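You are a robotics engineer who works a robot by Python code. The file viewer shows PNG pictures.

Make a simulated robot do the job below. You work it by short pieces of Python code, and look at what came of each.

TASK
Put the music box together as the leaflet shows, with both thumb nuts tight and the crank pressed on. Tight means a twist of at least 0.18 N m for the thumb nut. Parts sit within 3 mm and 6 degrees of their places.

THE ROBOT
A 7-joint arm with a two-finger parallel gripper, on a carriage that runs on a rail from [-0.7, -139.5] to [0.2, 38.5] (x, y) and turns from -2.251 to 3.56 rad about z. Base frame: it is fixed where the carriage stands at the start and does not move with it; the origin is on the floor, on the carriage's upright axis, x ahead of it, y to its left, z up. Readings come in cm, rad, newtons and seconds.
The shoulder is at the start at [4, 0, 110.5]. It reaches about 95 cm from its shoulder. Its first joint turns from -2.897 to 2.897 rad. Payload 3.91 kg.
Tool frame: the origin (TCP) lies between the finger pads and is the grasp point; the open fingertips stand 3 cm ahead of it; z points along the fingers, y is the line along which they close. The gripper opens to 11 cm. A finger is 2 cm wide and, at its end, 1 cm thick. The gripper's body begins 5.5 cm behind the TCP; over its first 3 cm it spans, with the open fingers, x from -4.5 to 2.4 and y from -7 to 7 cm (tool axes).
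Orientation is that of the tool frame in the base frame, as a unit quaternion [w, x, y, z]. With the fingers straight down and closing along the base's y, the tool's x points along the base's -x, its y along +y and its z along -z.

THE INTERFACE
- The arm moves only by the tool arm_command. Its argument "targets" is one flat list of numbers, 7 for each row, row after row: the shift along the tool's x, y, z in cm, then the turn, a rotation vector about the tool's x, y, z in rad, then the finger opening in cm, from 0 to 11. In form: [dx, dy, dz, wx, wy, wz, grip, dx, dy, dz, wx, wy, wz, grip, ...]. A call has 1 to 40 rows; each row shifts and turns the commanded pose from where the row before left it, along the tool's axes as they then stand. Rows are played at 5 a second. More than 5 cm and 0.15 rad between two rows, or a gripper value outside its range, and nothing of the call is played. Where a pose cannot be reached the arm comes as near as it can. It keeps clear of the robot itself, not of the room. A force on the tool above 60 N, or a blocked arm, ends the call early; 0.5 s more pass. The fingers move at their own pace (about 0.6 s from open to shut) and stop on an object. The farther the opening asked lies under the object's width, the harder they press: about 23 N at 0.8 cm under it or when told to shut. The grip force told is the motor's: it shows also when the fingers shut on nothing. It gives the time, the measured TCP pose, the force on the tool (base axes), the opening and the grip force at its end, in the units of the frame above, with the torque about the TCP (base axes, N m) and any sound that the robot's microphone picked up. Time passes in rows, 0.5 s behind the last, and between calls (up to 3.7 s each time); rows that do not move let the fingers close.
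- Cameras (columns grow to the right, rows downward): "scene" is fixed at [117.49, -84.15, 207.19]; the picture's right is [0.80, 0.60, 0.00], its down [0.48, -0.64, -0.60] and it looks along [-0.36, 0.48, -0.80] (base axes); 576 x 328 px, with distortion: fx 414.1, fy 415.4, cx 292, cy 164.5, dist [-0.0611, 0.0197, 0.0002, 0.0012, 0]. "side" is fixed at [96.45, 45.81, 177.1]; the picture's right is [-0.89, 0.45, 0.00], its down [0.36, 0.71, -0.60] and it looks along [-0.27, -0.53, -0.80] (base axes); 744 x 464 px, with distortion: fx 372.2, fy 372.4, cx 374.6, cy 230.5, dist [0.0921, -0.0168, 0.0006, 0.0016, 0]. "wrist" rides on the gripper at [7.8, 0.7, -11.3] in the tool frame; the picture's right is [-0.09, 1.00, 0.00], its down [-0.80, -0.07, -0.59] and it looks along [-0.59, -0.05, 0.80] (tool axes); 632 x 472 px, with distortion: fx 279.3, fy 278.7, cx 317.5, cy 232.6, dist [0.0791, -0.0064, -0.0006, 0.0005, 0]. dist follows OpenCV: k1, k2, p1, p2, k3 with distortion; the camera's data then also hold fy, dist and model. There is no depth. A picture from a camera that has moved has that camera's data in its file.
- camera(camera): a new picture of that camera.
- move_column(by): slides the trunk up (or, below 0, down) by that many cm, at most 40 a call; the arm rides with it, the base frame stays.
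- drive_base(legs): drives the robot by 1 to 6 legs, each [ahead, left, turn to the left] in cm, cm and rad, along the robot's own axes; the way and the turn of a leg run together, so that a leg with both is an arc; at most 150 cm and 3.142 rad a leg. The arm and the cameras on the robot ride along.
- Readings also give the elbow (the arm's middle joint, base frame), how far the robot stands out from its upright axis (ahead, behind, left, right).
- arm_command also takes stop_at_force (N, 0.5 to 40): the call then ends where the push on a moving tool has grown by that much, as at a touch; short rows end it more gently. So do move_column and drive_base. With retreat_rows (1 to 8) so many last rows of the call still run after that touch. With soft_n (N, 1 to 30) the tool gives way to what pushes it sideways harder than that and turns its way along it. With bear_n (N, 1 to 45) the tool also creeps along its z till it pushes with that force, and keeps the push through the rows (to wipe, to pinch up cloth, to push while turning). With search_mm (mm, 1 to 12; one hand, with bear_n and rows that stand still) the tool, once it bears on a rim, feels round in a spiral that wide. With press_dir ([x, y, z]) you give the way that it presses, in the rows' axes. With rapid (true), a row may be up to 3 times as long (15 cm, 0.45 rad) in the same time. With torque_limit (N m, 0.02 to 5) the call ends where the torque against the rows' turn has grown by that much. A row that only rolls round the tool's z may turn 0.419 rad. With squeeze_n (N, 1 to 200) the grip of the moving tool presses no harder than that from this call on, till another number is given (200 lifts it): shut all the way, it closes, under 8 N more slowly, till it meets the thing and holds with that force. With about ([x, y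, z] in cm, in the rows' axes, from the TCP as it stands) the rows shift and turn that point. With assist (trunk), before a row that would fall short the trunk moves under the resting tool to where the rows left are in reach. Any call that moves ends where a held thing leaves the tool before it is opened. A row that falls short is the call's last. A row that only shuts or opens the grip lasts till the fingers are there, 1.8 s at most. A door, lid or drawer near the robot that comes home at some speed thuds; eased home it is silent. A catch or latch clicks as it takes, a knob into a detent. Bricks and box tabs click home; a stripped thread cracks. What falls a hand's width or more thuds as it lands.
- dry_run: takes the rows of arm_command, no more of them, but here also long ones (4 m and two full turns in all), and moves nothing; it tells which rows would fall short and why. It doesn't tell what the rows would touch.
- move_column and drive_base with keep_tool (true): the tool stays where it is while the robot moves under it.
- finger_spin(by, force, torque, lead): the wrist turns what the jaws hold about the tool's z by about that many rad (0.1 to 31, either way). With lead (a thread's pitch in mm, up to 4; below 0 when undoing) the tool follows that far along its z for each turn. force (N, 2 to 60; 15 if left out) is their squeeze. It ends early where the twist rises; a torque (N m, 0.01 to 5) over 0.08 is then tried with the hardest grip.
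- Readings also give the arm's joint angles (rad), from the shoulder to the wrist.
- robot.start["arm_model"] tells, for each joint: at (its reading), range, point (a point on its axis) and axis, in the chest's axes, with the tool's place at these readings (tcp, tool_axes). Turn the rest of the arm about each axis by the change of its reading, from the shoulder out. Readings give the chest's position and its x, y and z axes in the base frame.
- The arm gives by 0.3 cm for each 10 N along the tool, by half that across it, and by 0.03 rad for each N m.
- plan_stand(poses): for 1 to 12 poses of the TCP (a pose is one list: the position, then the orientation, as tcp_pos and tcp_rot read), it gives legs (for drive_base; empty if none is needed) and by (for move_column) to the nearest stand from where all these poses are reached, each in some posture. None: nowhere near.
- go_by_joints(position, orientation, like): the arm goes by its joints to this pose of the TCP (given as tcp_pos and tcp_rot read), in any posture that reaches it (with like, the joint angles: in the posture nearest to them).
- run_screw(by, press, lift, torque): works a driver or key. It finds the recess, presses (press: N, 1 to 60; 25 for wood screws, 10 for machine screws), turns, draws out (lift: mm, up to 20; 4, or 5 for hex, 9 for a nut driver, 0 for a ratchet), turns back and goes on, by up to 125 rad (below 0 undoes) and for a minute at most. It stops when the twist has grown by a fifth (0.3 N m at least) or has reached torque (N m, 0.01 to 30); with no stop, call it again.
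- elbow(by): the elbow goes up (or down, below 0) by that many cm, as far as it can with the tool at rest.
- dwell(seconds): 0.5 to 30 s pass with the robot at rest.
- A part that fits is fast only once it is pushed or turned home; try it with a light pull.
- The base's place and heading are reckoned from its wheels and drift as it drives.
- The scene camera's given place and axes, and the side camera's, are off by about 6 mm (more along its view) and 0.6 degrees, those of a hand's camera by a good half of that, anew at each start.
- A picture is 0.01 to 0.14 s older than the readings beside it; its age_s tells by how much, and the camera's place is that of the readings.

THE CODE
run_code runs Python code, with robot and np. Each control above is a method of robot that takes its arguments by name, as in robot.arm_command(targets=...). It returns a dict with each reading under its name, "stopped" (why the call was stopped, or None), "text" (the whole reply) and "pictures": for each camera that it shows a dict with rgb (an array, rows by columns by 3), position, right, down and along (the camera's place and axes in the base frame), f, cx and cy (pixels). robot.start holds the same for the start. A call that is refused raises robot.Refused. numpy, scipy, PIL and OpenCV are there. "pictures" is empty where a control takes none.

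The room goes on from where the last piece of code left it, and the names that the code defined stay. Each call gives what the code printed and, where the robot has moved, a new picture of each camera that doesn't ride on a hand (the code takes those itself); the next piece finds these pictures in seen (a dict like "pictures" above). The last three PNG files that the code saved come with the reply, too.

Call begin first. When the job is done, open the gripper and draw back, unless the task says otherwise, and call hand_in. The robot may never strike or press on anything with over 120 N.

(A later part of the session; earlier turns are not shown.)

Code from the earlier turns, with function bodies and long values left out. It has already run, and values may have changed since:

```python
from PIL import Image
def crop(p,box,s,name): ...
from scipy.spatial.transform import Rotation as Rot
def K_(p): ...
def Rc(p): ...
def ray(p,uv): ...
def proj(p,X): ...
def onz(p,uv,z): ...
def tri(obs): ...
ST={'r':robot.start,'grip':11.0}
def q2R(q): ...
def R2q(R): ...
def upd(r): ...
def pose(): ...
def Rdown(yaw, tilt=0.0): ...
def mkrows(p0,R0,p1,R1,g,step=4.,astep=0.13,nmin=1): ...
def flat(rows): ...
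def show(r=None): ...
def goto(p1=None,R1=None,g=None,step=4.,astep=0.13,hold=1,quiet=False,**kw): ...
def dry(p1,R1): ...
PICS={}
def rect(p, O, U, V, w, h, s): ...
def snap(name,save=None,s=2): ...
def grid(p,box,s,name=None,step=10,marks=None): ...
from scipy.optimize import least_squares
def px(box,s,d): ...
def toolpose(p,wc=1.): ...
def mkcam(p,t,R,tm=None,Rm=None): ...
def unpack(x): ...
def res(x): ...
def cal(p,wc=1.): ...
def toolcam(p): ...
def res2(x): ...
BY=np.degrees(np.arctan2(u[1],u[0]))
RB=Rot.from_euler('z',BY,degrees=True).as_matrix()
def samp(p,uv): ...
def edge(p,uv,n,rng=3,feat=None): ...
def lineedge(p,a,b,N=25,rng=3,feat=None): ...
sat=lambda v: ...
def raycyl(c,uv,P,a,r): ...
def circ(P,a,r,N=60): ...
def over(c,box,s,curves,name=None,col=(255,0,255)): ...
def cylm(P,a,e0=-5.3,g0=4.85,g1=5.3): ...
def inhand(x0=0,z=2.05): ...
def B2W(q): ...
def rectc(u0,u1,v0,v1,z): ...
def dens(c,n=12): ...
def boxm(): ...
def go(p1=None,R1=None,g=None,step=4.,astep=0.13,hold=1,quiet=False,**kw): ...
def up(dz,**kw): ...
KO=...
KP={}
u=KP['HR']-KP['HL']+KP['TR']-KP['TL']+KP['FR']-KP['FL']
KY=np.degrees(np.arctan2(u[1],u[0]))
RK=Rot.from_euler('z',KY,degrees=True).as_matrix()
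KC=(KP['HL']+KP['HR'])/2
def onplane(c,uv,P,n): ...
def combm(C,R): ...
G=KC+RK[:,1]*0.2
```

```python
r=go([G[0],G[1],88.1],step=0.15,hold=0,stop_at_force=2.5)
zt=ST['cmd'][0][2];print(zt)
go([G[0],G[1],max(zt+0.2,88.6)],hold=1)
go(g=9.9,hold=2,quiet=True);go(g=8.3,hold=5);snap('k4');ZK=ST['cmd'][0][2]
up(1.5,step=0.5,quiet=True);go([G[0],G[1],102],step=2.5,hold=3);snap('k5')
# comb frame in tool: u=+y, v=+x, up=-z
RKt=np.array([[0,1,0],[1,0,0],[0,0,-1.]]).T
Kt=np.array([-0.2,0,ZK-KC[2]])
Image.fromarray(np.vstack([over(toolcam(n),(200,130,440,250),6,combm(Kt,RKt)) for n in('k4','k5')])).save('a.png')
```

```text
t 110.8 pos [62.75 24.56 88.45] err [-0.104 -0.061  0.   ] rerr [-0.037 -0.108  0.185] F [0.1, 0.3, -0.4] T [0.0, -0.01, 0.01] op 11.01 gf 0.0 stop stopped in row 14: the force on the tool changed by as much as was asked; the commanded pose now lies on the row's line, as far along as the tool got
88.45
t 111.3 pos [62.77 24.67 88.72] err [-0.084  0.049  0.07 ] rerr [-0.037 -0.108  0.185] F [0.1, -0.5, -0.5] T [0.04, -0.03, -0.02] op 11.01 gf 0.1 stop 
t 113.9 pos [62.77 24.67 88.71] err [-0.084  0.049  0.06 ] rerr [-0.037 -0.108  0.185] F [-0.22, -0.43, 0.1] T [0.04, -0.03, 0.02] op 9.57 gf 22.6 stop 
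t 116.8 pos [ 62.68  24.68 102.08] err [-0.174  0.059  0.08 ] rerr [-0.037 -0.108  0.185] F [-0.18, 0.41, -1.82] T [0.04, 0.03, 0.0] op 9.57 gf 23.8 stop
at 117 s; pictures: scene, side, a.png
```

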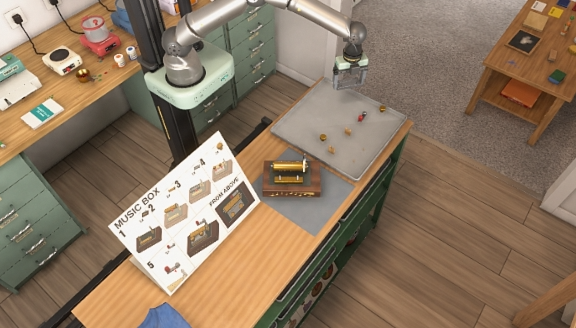

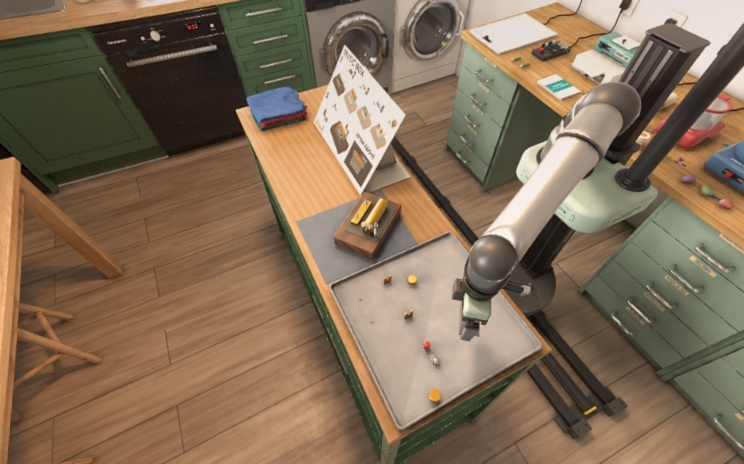

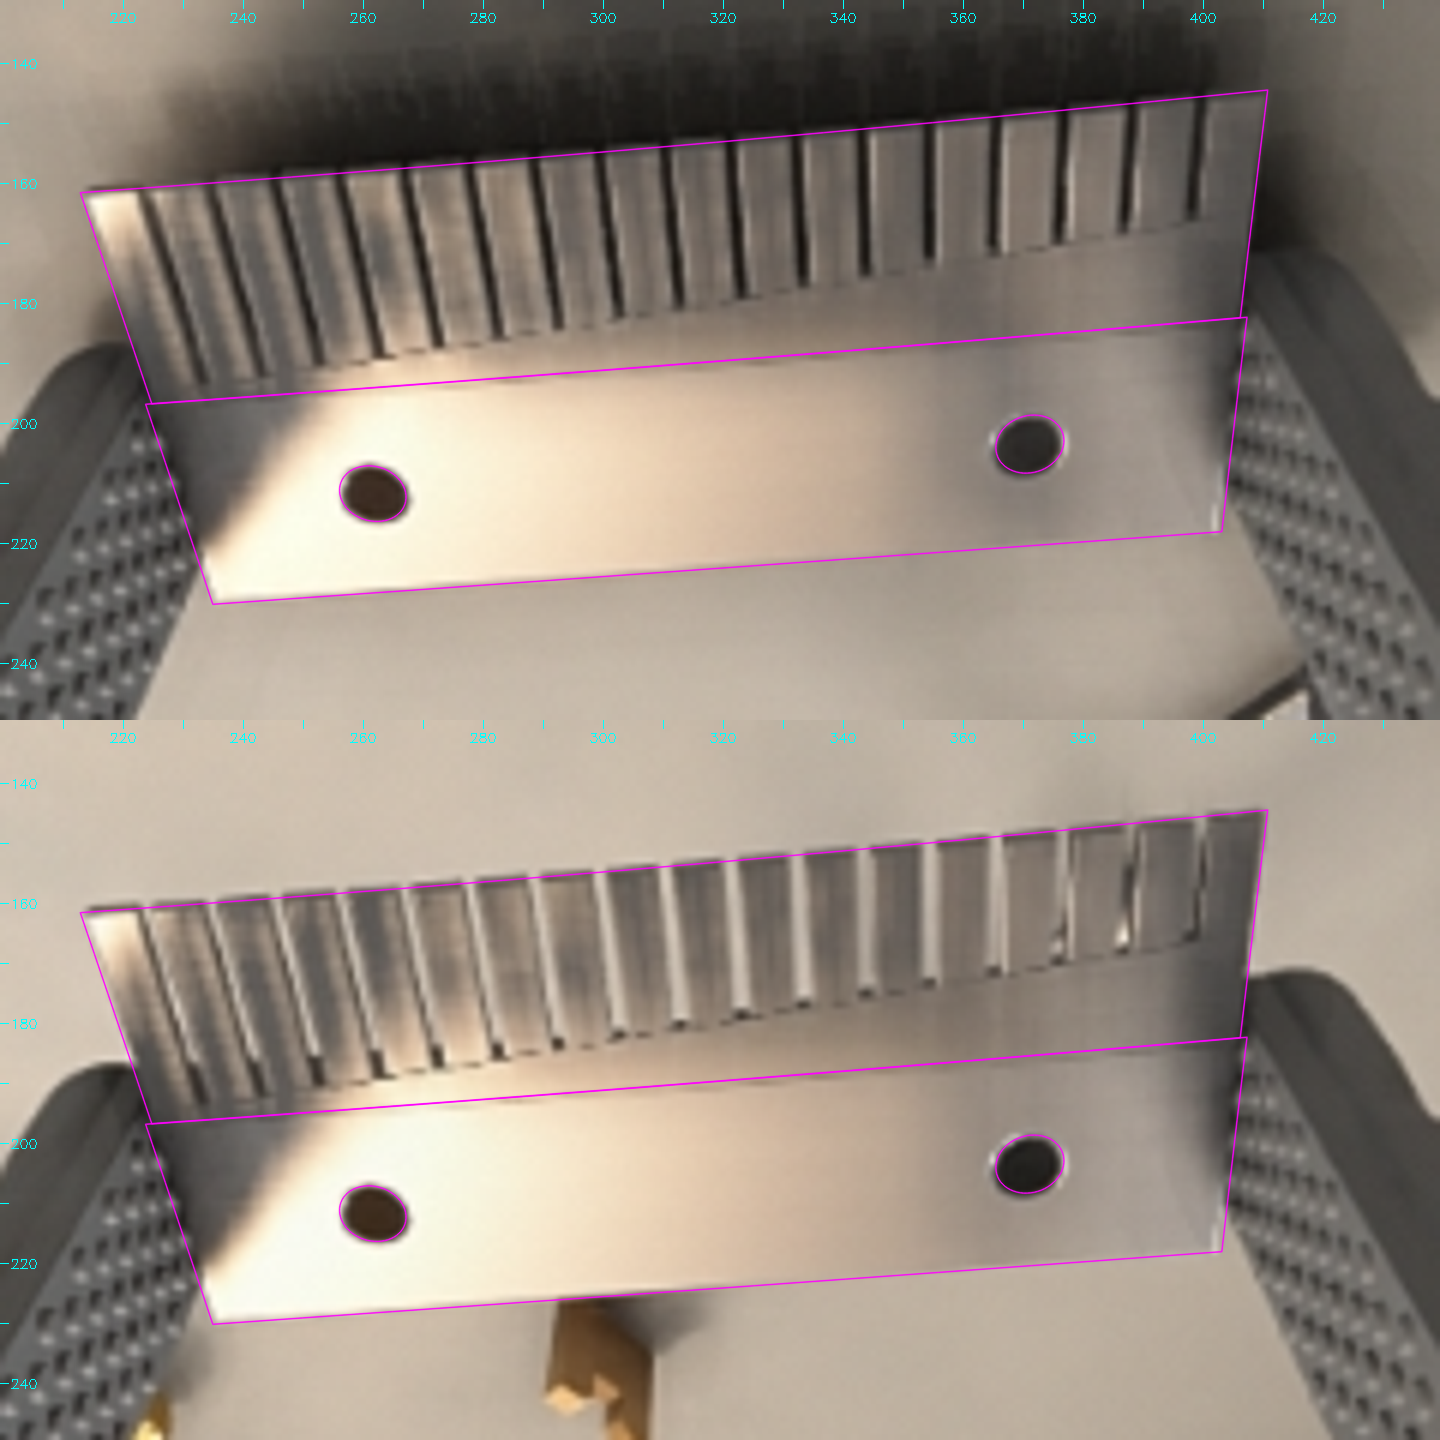

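```python
T=B2W([-0.3,-4.557,0])[0]
go([65,-3,102.5],Rdown(BY+95),step=3,quiet=True)
go(T+[0,0,102],Rdown(BY+90),step=3,quiet=True);print(ST['r']['elbow'])
go(T+[0,0,96.6],step=1,hold=3,stop_at_force=3);snap('k6')
over(cal('k6'),(160,0,480,260),4.5,boxm(),'a.png');
```

```text
[34.74, -7.63, 133.29]
t 124.1 pos [ 67.4  -18.79  96.68] err [0.008 0.052 0.08 ] rerr [ 0.051 -0.154  0.196] F [0.35, -0.04, -1.98] T [0.0, 0.02, 0.02] op 9.57 gf 23.2 stop
at 124 s; pictures: scene, side, a.png
```

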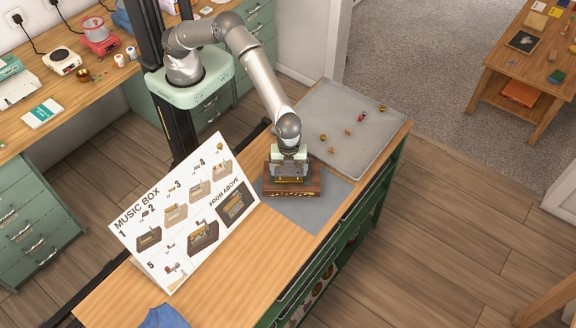

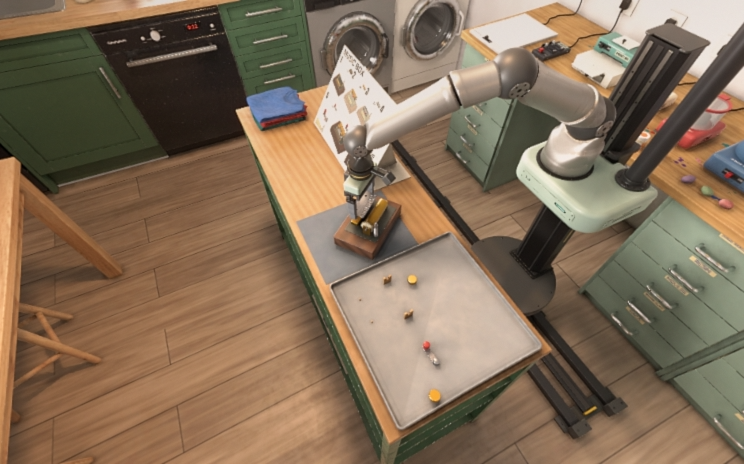

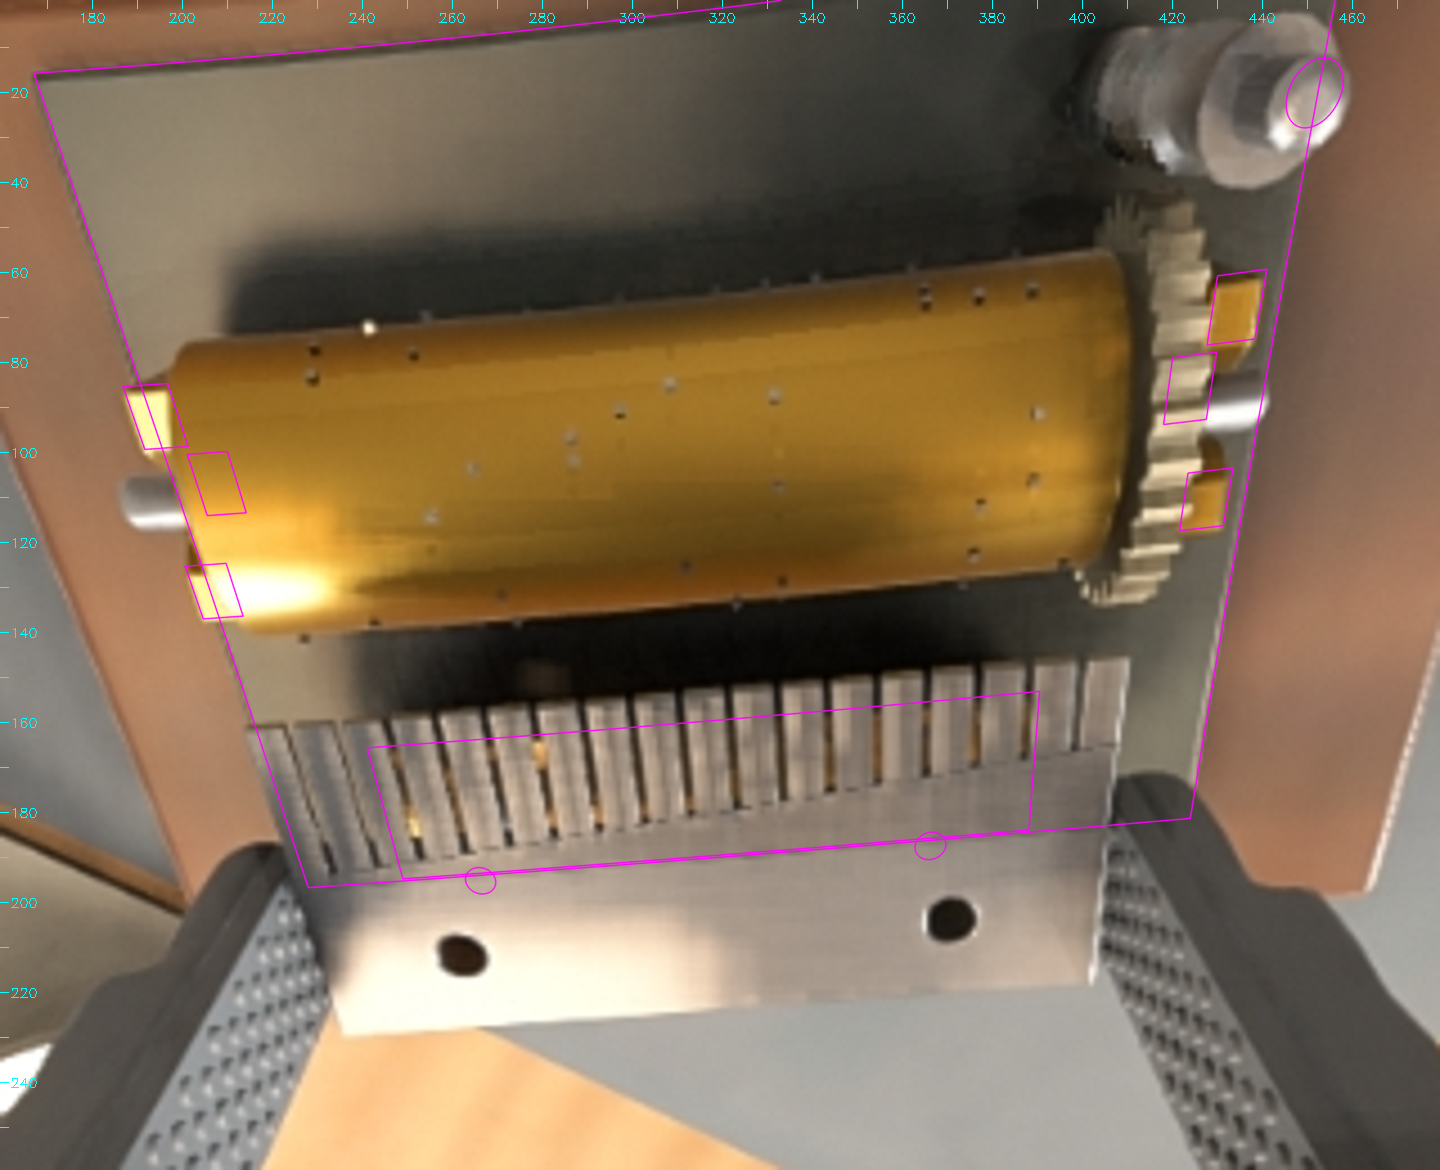

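```python
BMM=dict(P_LB=[-7.02,3.748,89.33],P_RB=[7.245,3.748,89.33],P_LF=[-7.02,-6.512,89.33],P_RF=[7.245,-6.512,89.33],W=[5.052,2.627,95.25],S_L=[-3.28,-4.757,92.8],S_R=[2.68,-4.757,92.8],
 B_LB=[-5.04,-3.704,90.56],B_RB=[4.465,-3.704,90.56],B_LF=[-5.04,-5.825,90.56],B_RF=[4.465,-5.825,90.56])
for a,sg in(('L',-1),('R',1)):
    for b,v in(('B',1.19),('F',-1.19)):
        BMM[a+b+'o']=[sg*5.877,v,92.57];BMM[a+b+'i']=[sg*5.406,v,92.57]
def pnp(n,obs,sr=0.0025):
    p=PICS[n];t,R=toolpose(p);X=B2W([BMM[k] for k in obs]);uv=np.array(list(obs.values()))
    def f(x):
        c=mkcam(p,t+x[:3],Rot.from_rotvec(x[3:]).as_matrix()@R);return np.r_[((proj(c,X)-uv)/0.5).ravel(),x[:3]/[0.5,0.5,0.15],x[3:]/[sr,sr,0.01]]
    s=least_squares(f,np.zeros(6));R2=Rot.from_rotvec(s.x[3:]).as_matrix()@R;t2=t+s.x[:3]
    print(n,'pose-cmd',t2-p['cmd'][0],np.degrees(Rot.from_matrix(R2@p['cmd'][1].T).as_rotvec()),'rms px',np.sqrt(np.mean(s.fun[:-6]**2))*.5)
    return t2,R2
t2,R2=pnp('k6',px((160,0),4.5,dict(P_LB=(36,80),W=(1309,98),RBo=(1262,279),RFo=(1222,527),LBo=(124,392),LFo=(204,621))))
St=(B2W([BMM['S_L'],BMM['S_R']])-t2)@R2;print(St)
dlt=ST['cmd'][1]@np.array([St[:,0].mean()+0.2,St[:,1].mean(),0]);print(dlt)
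T2=ST['cmd'][0]+dlt*0.7
r=go([T2[0],T2[1],96.3],hold=1)
r=go([T2[0],T2[1],93.4],step=0.12,hold=0,stop_at_force=3);snap('k7')
over(cal('k7'),(160,0,480,260),4.5,boxm(),'a.png');
```

```text
k6 pose-cmd [-0.013  0.06   0.082] [ 0.062 -0.04   0.095] rms px 0.4079100904289387
[[-0.253 -3.01   3.878]
 [-0.263  2.95   3.885]]
[ 0.01  -0.064  0.   ]
t 124.6 pos [ 67.45 -18.86  96.35] err [0.051 0.028 0.05 ] rerr [0.    0.    0.196] F [-0.2, -0.8, -2.4] T [-0.02, 0.0, -0.01] op 9.57 gf 23.2 stop 
t 129.8 pos [ 67.34 -18.82  93.9 ] err [-0.059  0.068  0.   ] rerr [ 0.051 -0.154  0.196] F [-0.5, -0.4, -1.9] T [0.03, 0.02, 0.01] op 9.57 gf 23.1 stop stopped in row 23: the force on the tool changed by as much as was asked; the commanded pose now lies on the row's line, as far along as the tool got
at 130 s; pictures: scene, side, a.png
```

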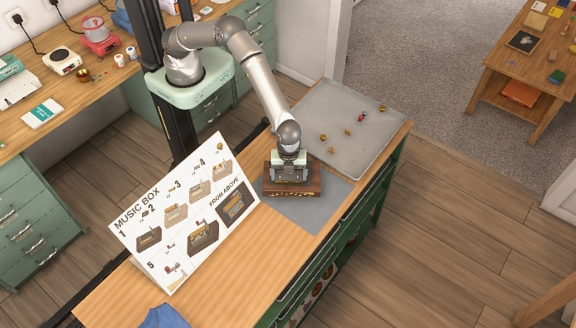

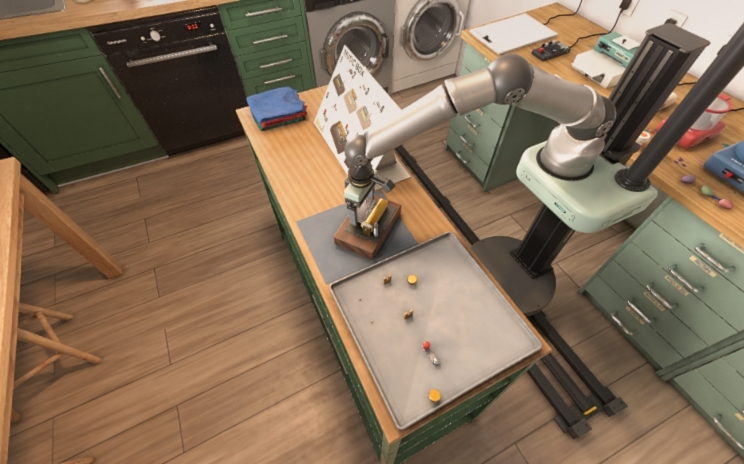

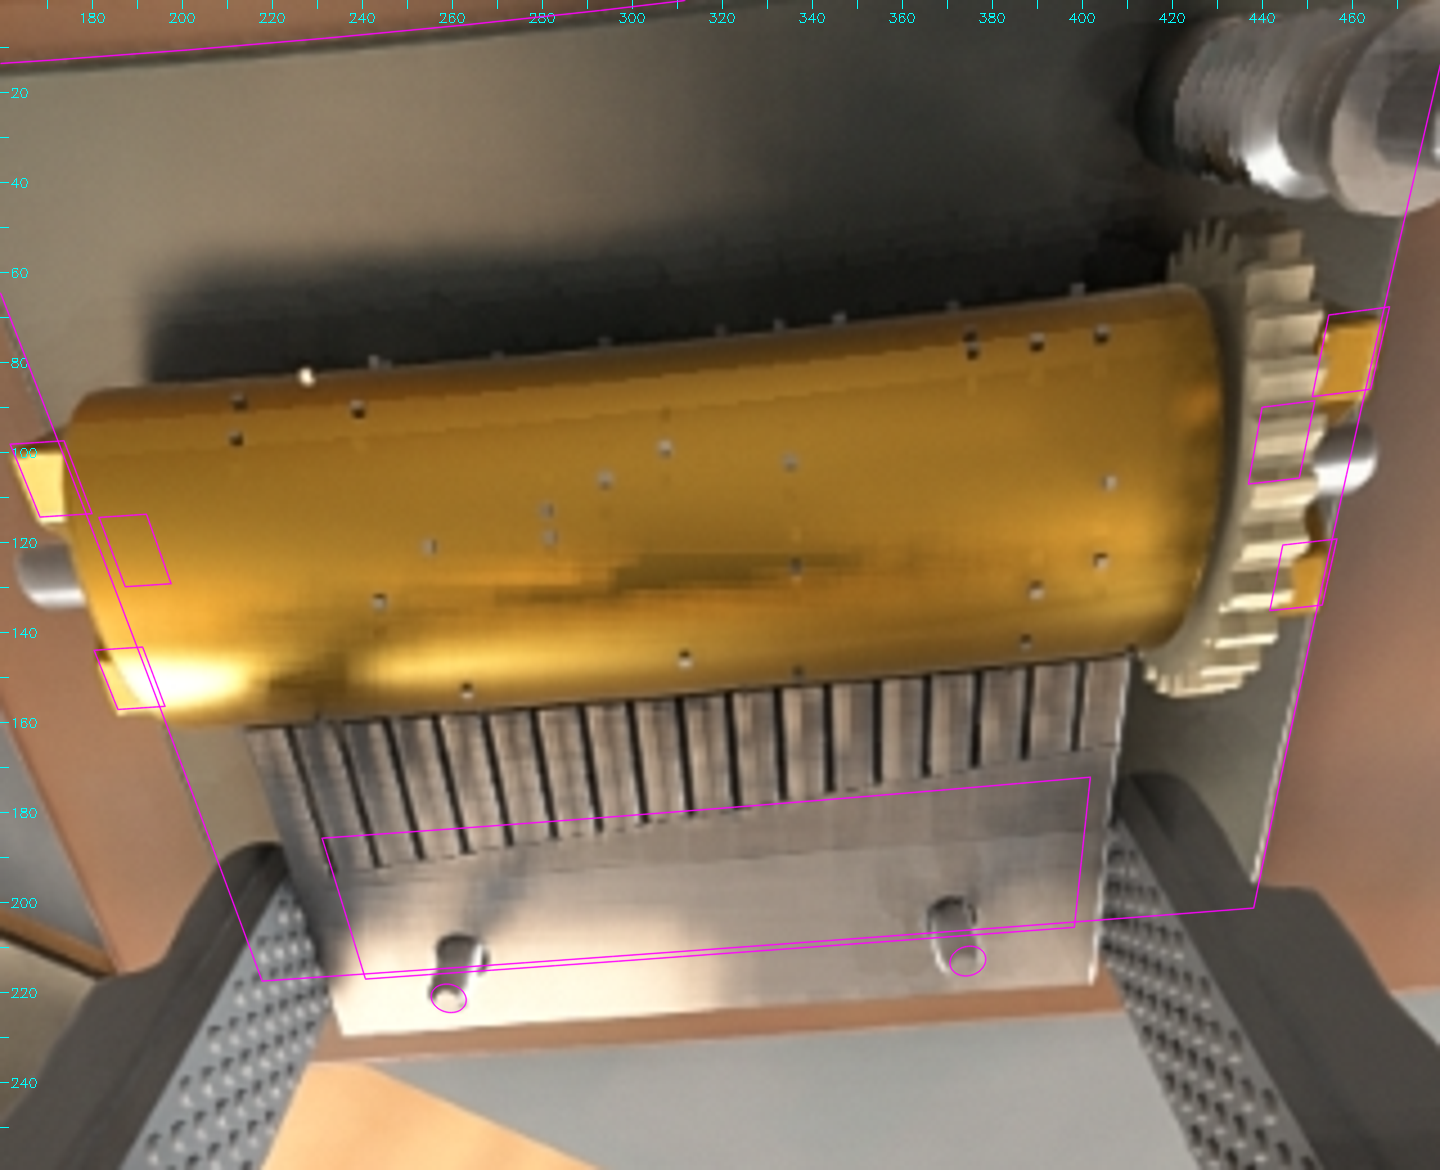

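```python
go([T2[0],T2[1],93.55],step=0.1,hold=3)
go([T2[0],T2[1],93.75],step=0.1,hold=1)
go(g=10.8,hold=4)
up(5,step=1,stop_at_force=5)
go(T+[0,0,99],g=11,hold=2,quiet=True);snap('k8')
go(T+[0,0,100],Rdown(BY+180),hold=2);snap('k9')
km=combm(B2W([-0.3,-4.757,91.76])[0],RB)
over(cal('k8'),(190,40,460,230),5,boxm()[-3:]+km,'a.png');over(cal('k9'),(220,30,460,250),5,boxm()[-3:]+km,'b.png');
```

```text
t 131.2 pos [ 67.36 -18.84  93.89] err [-0.039  0.048  0.34 ] rerr [0.    0.    0.196] F [-0.3, 0.26, 5.86] T [0.22, -0.16, 0.01] op 9.57 gf 23.1 stop 
t 132.1 pos [ 67.36 -18.86  93.89] err [-0.039  0.028  0.14 ] rerr [ 0.051 -0.154  0.298] F [-0.6, -0.3, 2.9] T [-0.07, 0.17, -0.01] op 9.57 gf 23.2 stop 
t 133.9 pos [ 67.35 -18.85  93.89] err [-0.049  0.038  0.14 ] rerr [0.    0.    0.196] F [-0.1, 0.1, -0.21] T [-0.01, -0.01, 0.0] op 10.76 gf 0.1 stop 
t 136.3 pos [ 67.37 -18.85  98.76] err [-0.029  0.038  0.01 ] rerr [0.    0.    0.196] F [0.1, -0.1, 0.0] T [-0.02, -0.04, 0.03] op 10.76 gf 0.0 stop 
t 140.2 pos [ 67.4  -18.9  100.04] err [ 0.008 -0.058  0.04 ] rerr [0.    0.    0.002] F [-0.06, 0.04, -0.37] T [-0.01, 0.0, 0.0] op 10.76 gf 0.0 stop
at 140 s; pictures: scene, side, a.png, b.png
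```

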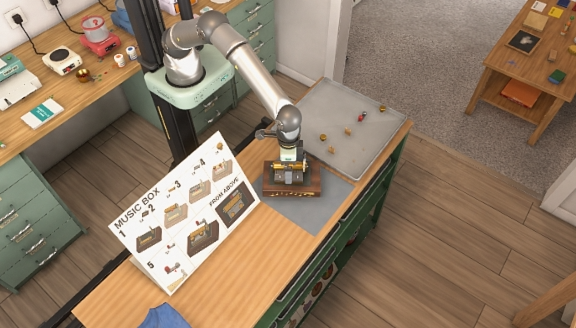

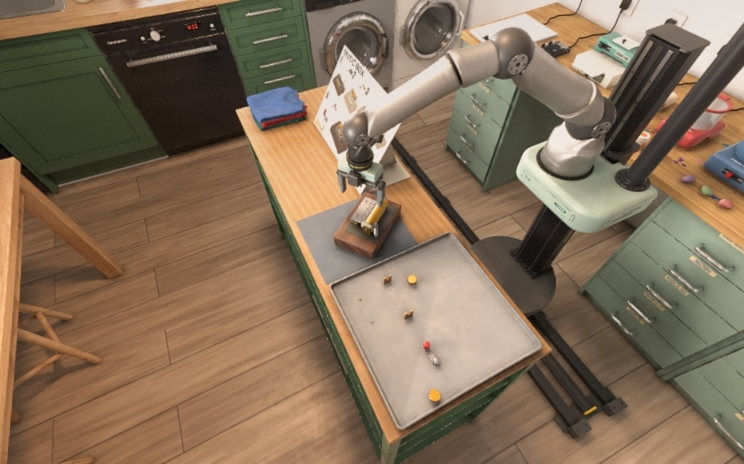

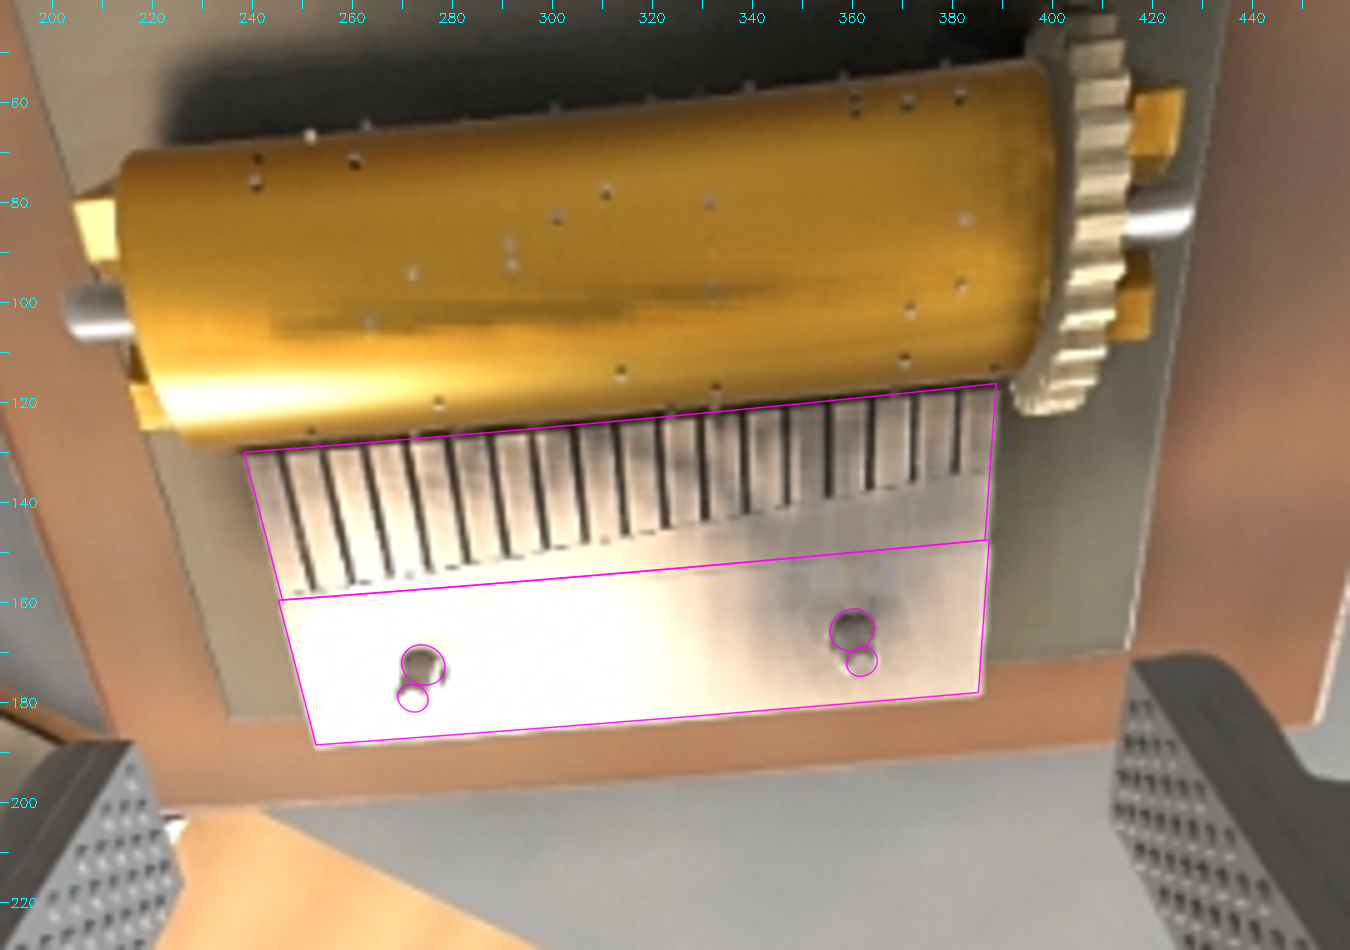

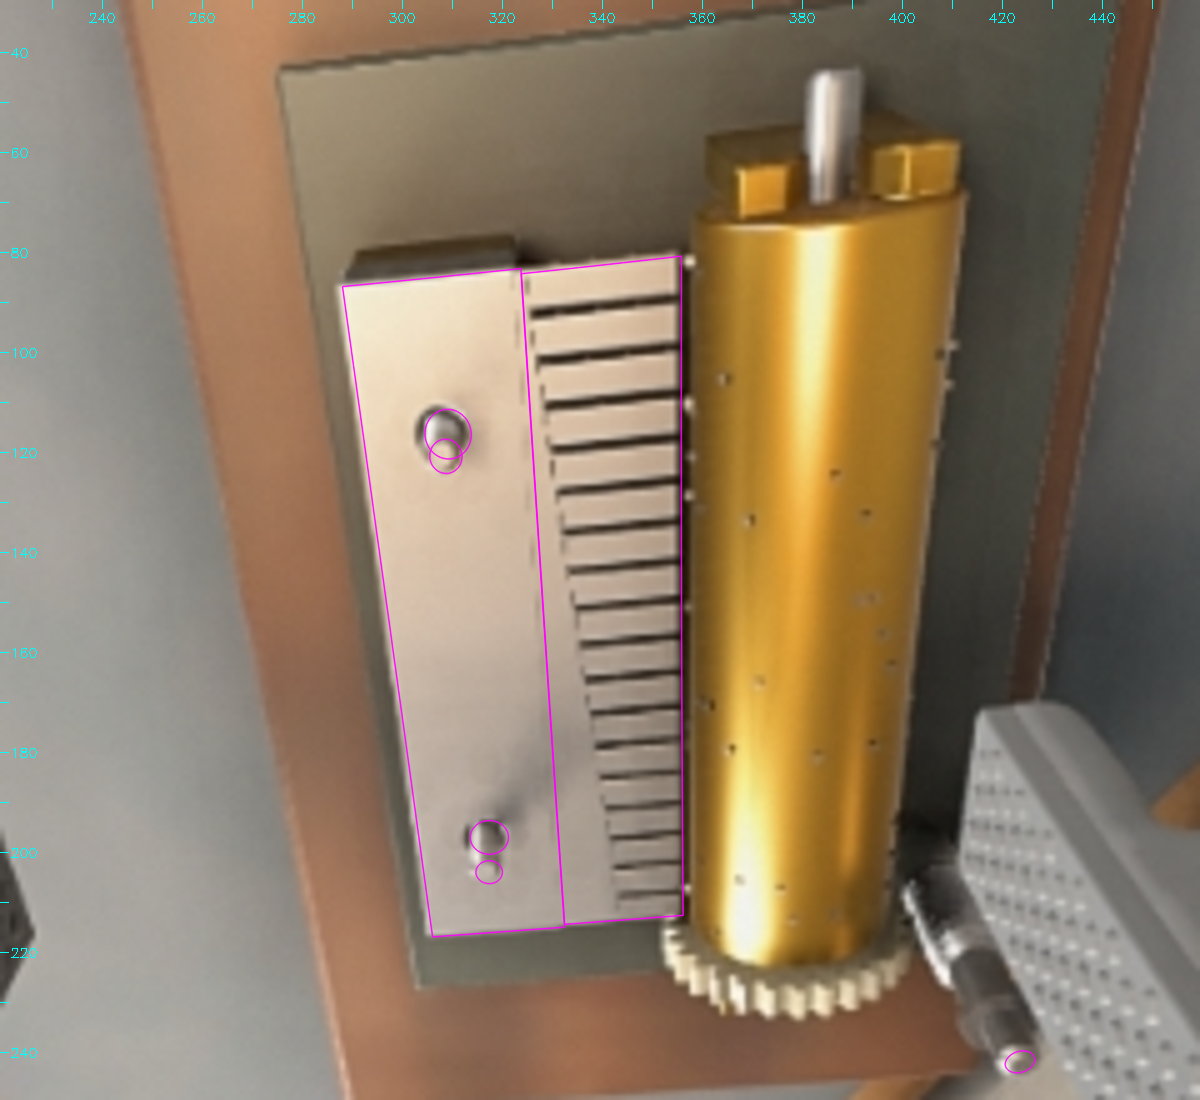

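```python
N1=np.array([64.637,6.412,87.35])
go([65,-2,102],Rdown(217),quiet=True)
go([N1[0]-4,N1[1]-3,93],Rdown(217),g=6,hold=2);snap('n0')
go([N1[0],N1[1],93],Rdown(217),hold=2);snap('n1')
go([N1[0],N1[1],93],Rdown(307),hold=2);snap('n2')
def nutm(P,ax=np.array([0,0,1.])): return [circ(P,ax,1.2),circ(P-ax*0.9,ax,1.2),circ(P-ax*1.9,ax,.55)]
ims=[]
for n in('n0','n1','n2'):
    c=cal(n);u,v=proj(c,N1-[0,0,.7])[0].astype(int);b=(u-30,v-30,u+30,v+30);print(b);ims.append(np.vstack([grid(c,b,8),over(c,b,8,nutm(N1))]))
Image.fromarray(np.hstack(ims)).save('a.png')
```

```text
t 142.9 pos [60.58  3.44 93.12] err [-0.057  0.028  0.12 ] rerr [ 0.036 -0.109  0.196] F [0.13, 0.28, -0.78] T [-0.04, -0.03, -0.03] op 6.04 gf 0.1 stop 
t 144.0 pos [64.57  6.41 93.03] err [-0.067 -0.002  0.03 ] rerr [ 0.036 -0.109  0.196] F [0.34, 0.23, 0.34] T [-0.03, 0.02, 0.0] op 6.04 gf 0.0 stop 
t 147.0 pos [64.5   6.39 93.04] err [-0.137 -0.022  0.04 ] rerr [0.051 0.103 0.383] F [-0.02, 0.07, 0.23] T [0.04, 0.03, 0.05] op 6.04 gf 0.0 stop 
(np.int64(291), np.int64(201), np.int64(351), np.int64(261))
(np.int64(285), np.int64(141), np.int64(345), np.int64(201))
(np.int64(285), np.int64(139), np.int64(345), np.int64(199))
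at 147 s; pictures: scene, side, a.png
```

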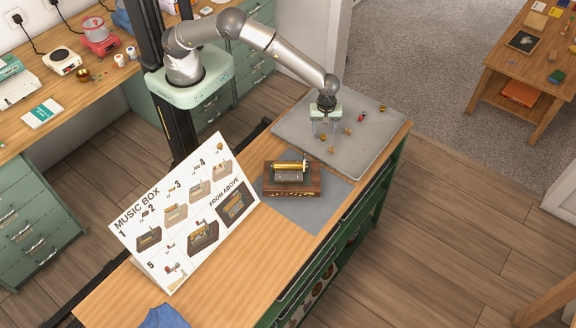

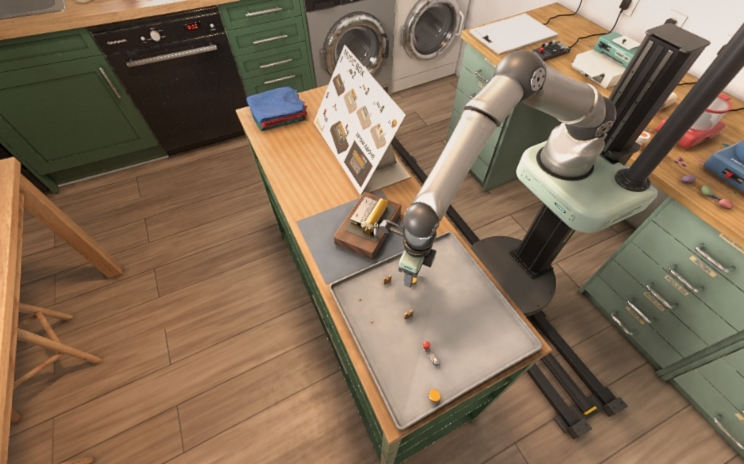

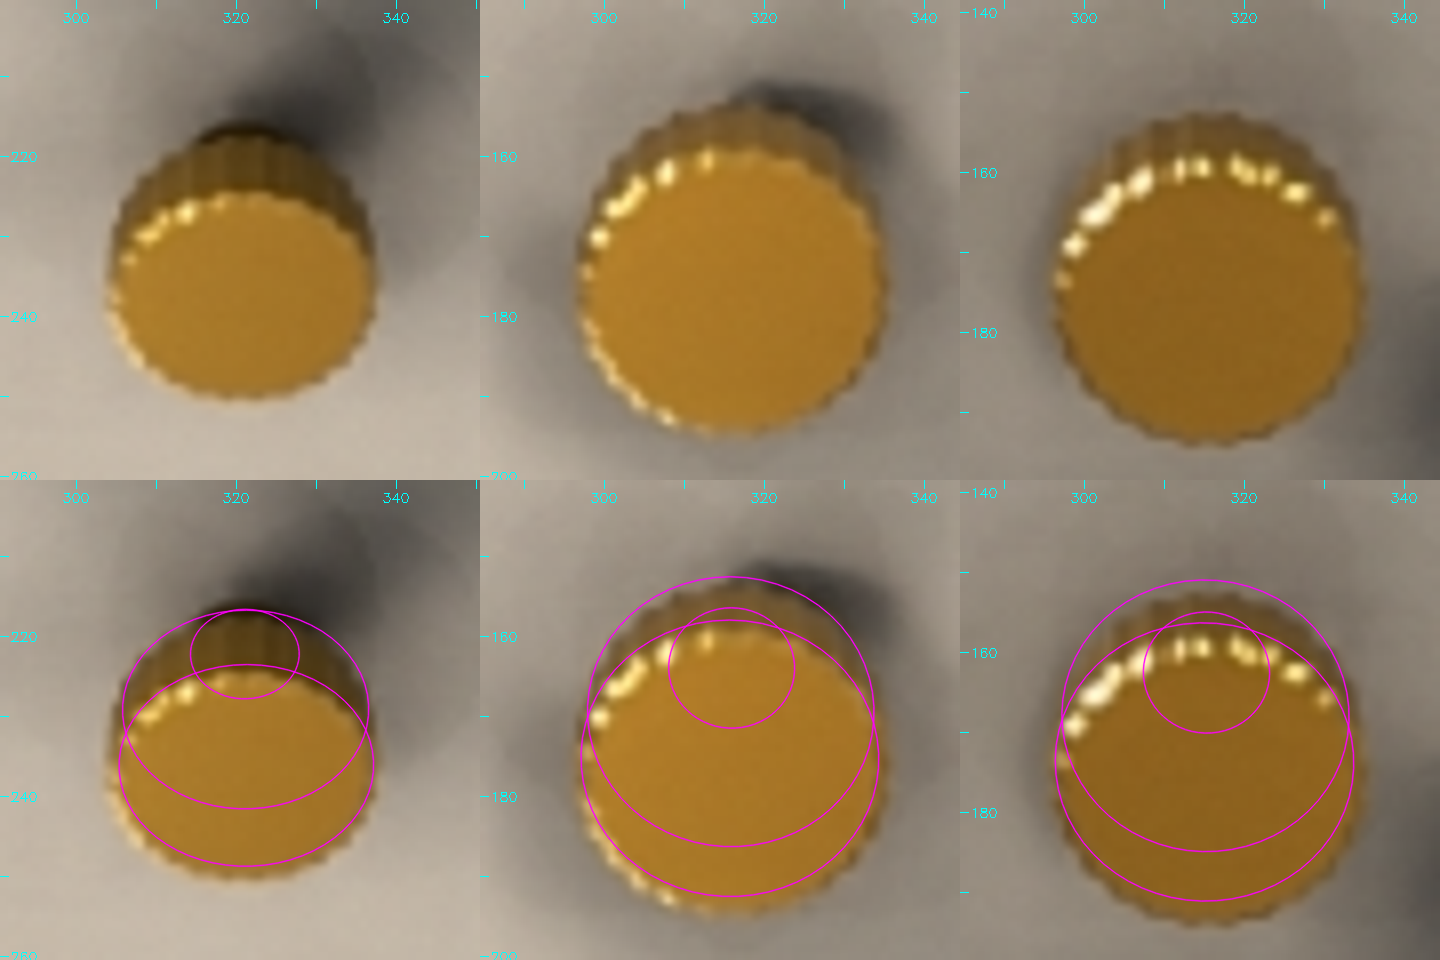

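```python
ob=[('n0',(320.9,237.3)),('n1',(316.1,176.9)),('n2',(315.6,176.0)),('t0',(356,101)),('t1',(278,97.3)),('t2',(281.7,171))]
print(tri([(cal(n),uv) for n,uv in ob[:3]]));X,e=tri([(cal(n),uv) for n,uv in ob]);print(X,e)
for z in (87.4,87.5,87.6,87.7): print(z,np.array([onz(cal(n),uv,z)[:2] for n,uv in ob]).ravel())
go([X[0],X[1],91],Rdown(307),g=4.5,hold=2);snap('n3')
def nutm(P,ax=np.array([0,0,1.])): return [circ(P,ax,1.22),circ(P-ax*1.0,ax,1.22),circ(P-ax*2.1,ax,.6)]
def nview(n,P,h=36,s=8,tool=False):
    c=toolcam(n) if tool else cal(n);ax=np.array([0,0,-1. if tool else 1.]);u,v=proj(c,P-ax*.7)[0].astype(int);b=(int(u-h),int(v-h),int(u+h),int(v+h));print(n,b);return np.vstack([grid(c,b,s),over(c,b,s,nutm(np.array(P,float),ax))])
Image.fromarray(np.hstack([nview(n,X) for n in('n3','t1')])).save('a.png')
```

```text
(array([64.602,  6.396, 87.522]), array([0.042, 0.025, 0.017]))
[64.631  6.422 87.441] [0.041 0.021 0.057 0.057 0.021 0.046]
87.4 [64.676  6.402 64.656  6.452 64.565  6.463 64.656  6.38  64.657  6.425 64.603  6.448]
87.5 [64.611  6.36  64.615  6.427 64.589  6.422 64.667  6.358 64.639  6.44  64.621  6.491]
87.6 [64.546  6.318 64.575  6.403 64.614  6.382 64.677  6.336 64.62   6.455 64.639  6.535]
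87.7 [64.482  6.276 64.534  6.378 64.638  6.342 64.688  6.315 64.602  6.469 64.657  6.578]
t 147.8 pos [64.5   6.41 91.05] err [-0.131 -0.012  0.05 ] rerr [0.051 0.103 0.28 ] F [-0.36, -0.33, -0.54] T [-0.01, 0.01, 0.02] op 4.52 gf 0.0 stop 
n3 (278, 148, 350, 220)
t1 (242, 59, 314, 131)
at 148 s; pictures: scene, side, a.png
```

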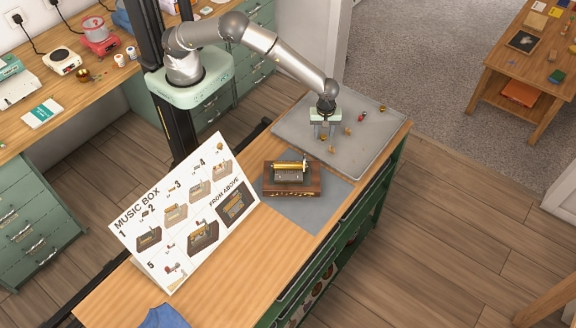

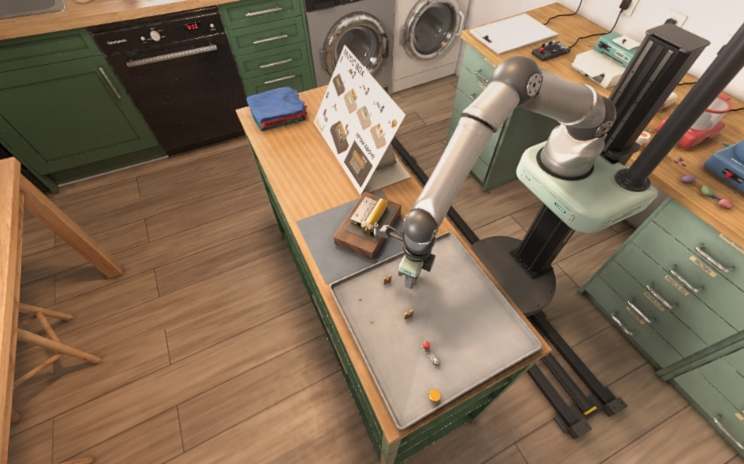

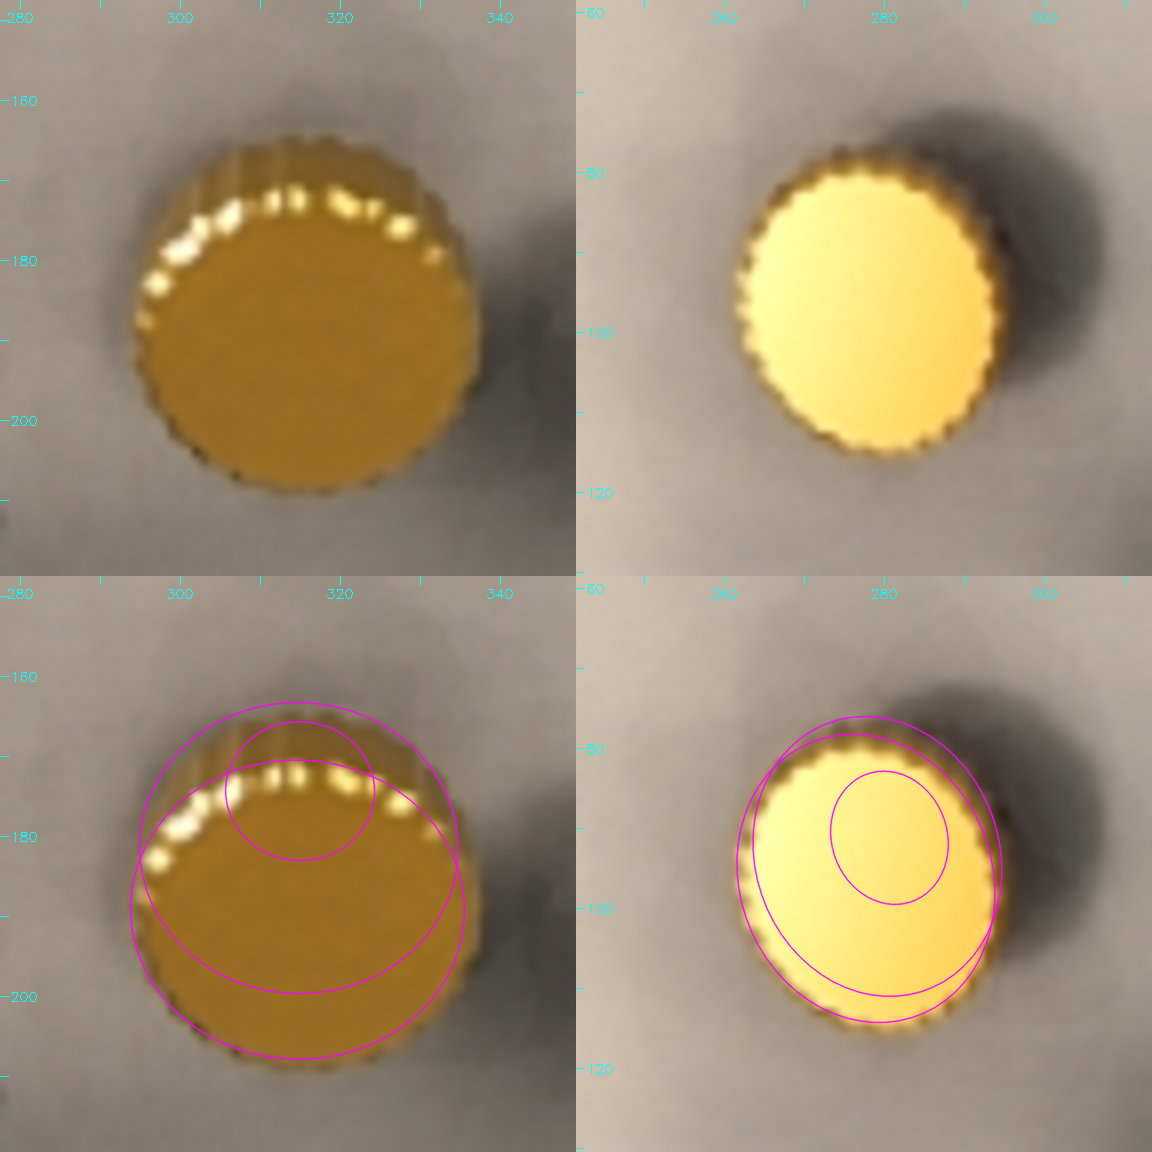

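```python
def fitnut(n,zt,xy=(0,0),r0=1.23,h=1.0,it=3):
    # outline fit in the tool frame; zt: depth of the top face
    c=toolcam(n);x=np.array([xy[0],xy[1],r0])
    for _ in range(it):
        a1=np.radians(np.linspace(115,245,30));a2=np.radians(np.linspace(-45,45,16));O=[]
        pts=[]
        for aa,z in((a1,zt),(a2,zt+h)):
            P=np.c_[x[0]+x[2]*np.cos(aa),x[1]+x[2]*np.sin(aa),np.full(len(aa),z)];uv=proj(c,P);nn=uv-proj(c,[x[0],x[1],z]);nn/=np.linalg.norm(nn,axis=1)[:,None]
            e,_g=edge(c,uv,nn,3,sat);pts.append(np.array([onz(c,q,z)[:2] for q in e]))
        P=np.vstack(pts)
        s=least_squares(lambda x:np.r_[np.linalg.norm(P-x[:2],axis=1)-x[2],(x[2]-r0)*3],x,loss='soft_l1',f_scale=.03);x=s.x
    print(n,'nut in tool',x,np.median(np.abs(s.fun)));return x
x=fitnut('n3',3.5)
c=ST['cmd'];go(c[0]+c[1]@[x[0],x[1],0],hold=0,quiet=True)
c=ST['cmd'];go([c[0][0],c[0][1],89.25],step=0.5,hold=2,stop_at_force=3);snap('n4');x=fitnut('n4',1.75)
Image.fromarray(np.hstack([nview('n4',np.array([x[0],x[1],1.75]),tool=True)])).save('a.png')
```

```text
n3 nut in tool [-0.024  0.017  1.219] 0.012524892582884029
t 149.6 pos [64.58  6.4  89.25] err [-0.022 -0.03   0.   ] rerr [0.051 0.103 0.28 ] F [-0.47, -0.48, 0.08] T [0.0, 0.02, -0.02] op 4.52 gf 0.1 stop 
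n4 nut in tool [-0.066  0.014  1.24 ] 0.010659100992642667
n4 (279, 165, 351, 237)
at 150 s; pictures: scene, side, a.png
```

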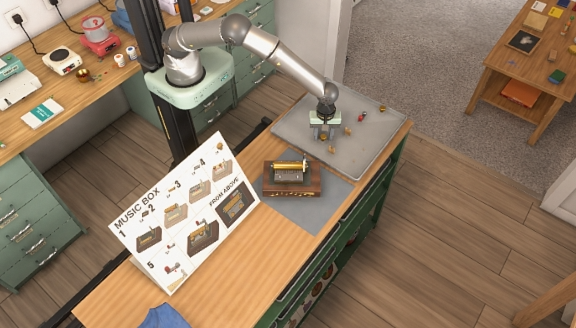

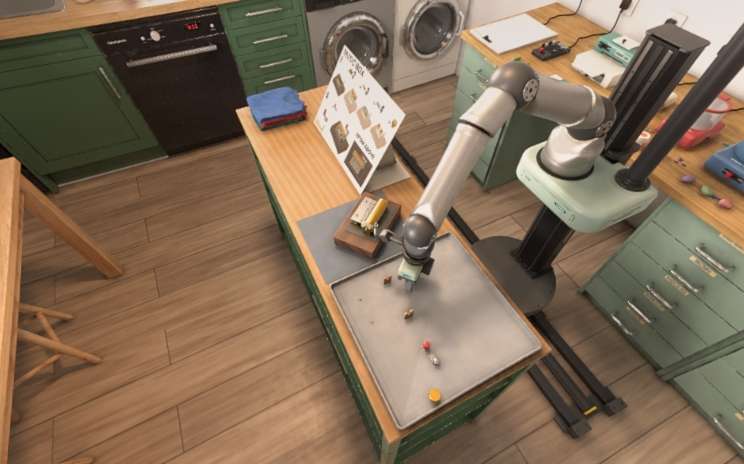

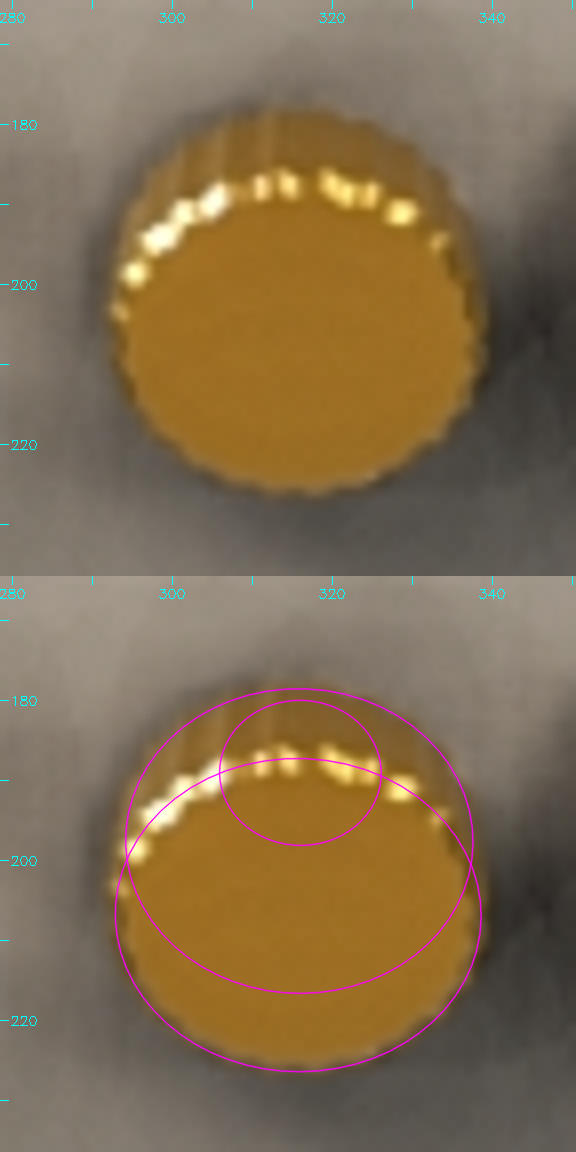

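```python
c=ST['cmd'];go(c[0]+c[1]@[-0.04,0,0],hold=0,quiet=True)
go(g=2.9,hold=2,quiet=True);go(g=1.2,hold=5);snap('n5');fitnut('n5',1.75)
up(1.5,step=.5,quiet=True);up(10.5,step=3,hold=2);snap('n6');xn=fitnut('n6',1.75)
SR=B2W([2.68,-4.757,0])[0];SL=B2W([-3.28,-4.757,0])[0]
go([66,-5,102],Rdown(BY+265),step=3,quiet=True)
r=upd(robot.elbow(by=8));print(r['elbow'])
go(SR+[0,0,102],Rdown(BY+270),step=3,quiet=True);print(ST['r']['elbow'],ST['r']['joint angles'])
go(SR+[0,0,97.4],step=1,hold=3,stop_at_force=3);snap('n7')
over(cal('n7'),(170,90,510,290),4.5,boxm()+km,'a.png');
```

```text
t 152.5 pos [64.57  6.4  89.23] err [-0.008 -0.062 -0.02 ] rerr [0.051 0.103 0.28 ] F [-0.06, 0.07, 0.17] T [0.02, -0.01, -0.03] op 2.43 gf 22.7 stop 
n5 nut in tool [-0.039 -0.005  1.226] 0.01793226710911422
t 154.9 pos [ 64.48   6.62 101.16] err [-0.098  0.158 -0.09 ] rerr [0.102 0.205 0.383] F [-0.07, -0.04, -0.02] T [0.01, -0.01, -0.02] op 2.43 gf 23.1 stop 
n6 nut in tool [-0.035 -0.014  1.201] 0.015460456257676114
[32.44, -8.28, 135.86]
[35.15, -13.73, 131.11] [0.304, 0.904, 0.26, 1.035, -0.218, 1.229, -2.276]
t 161.4 pos [ 69.9  -17.31  97.44] err [-0.007 -0.078  0.04 ] rerr [-0.051  0.154  0.144] F [0.1, -0.09, -0.5] T [0.02, 0.0, -0.03] op 2.43 gf 23.0 stop
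at 161 s; pictures: scene, side, a.png
```

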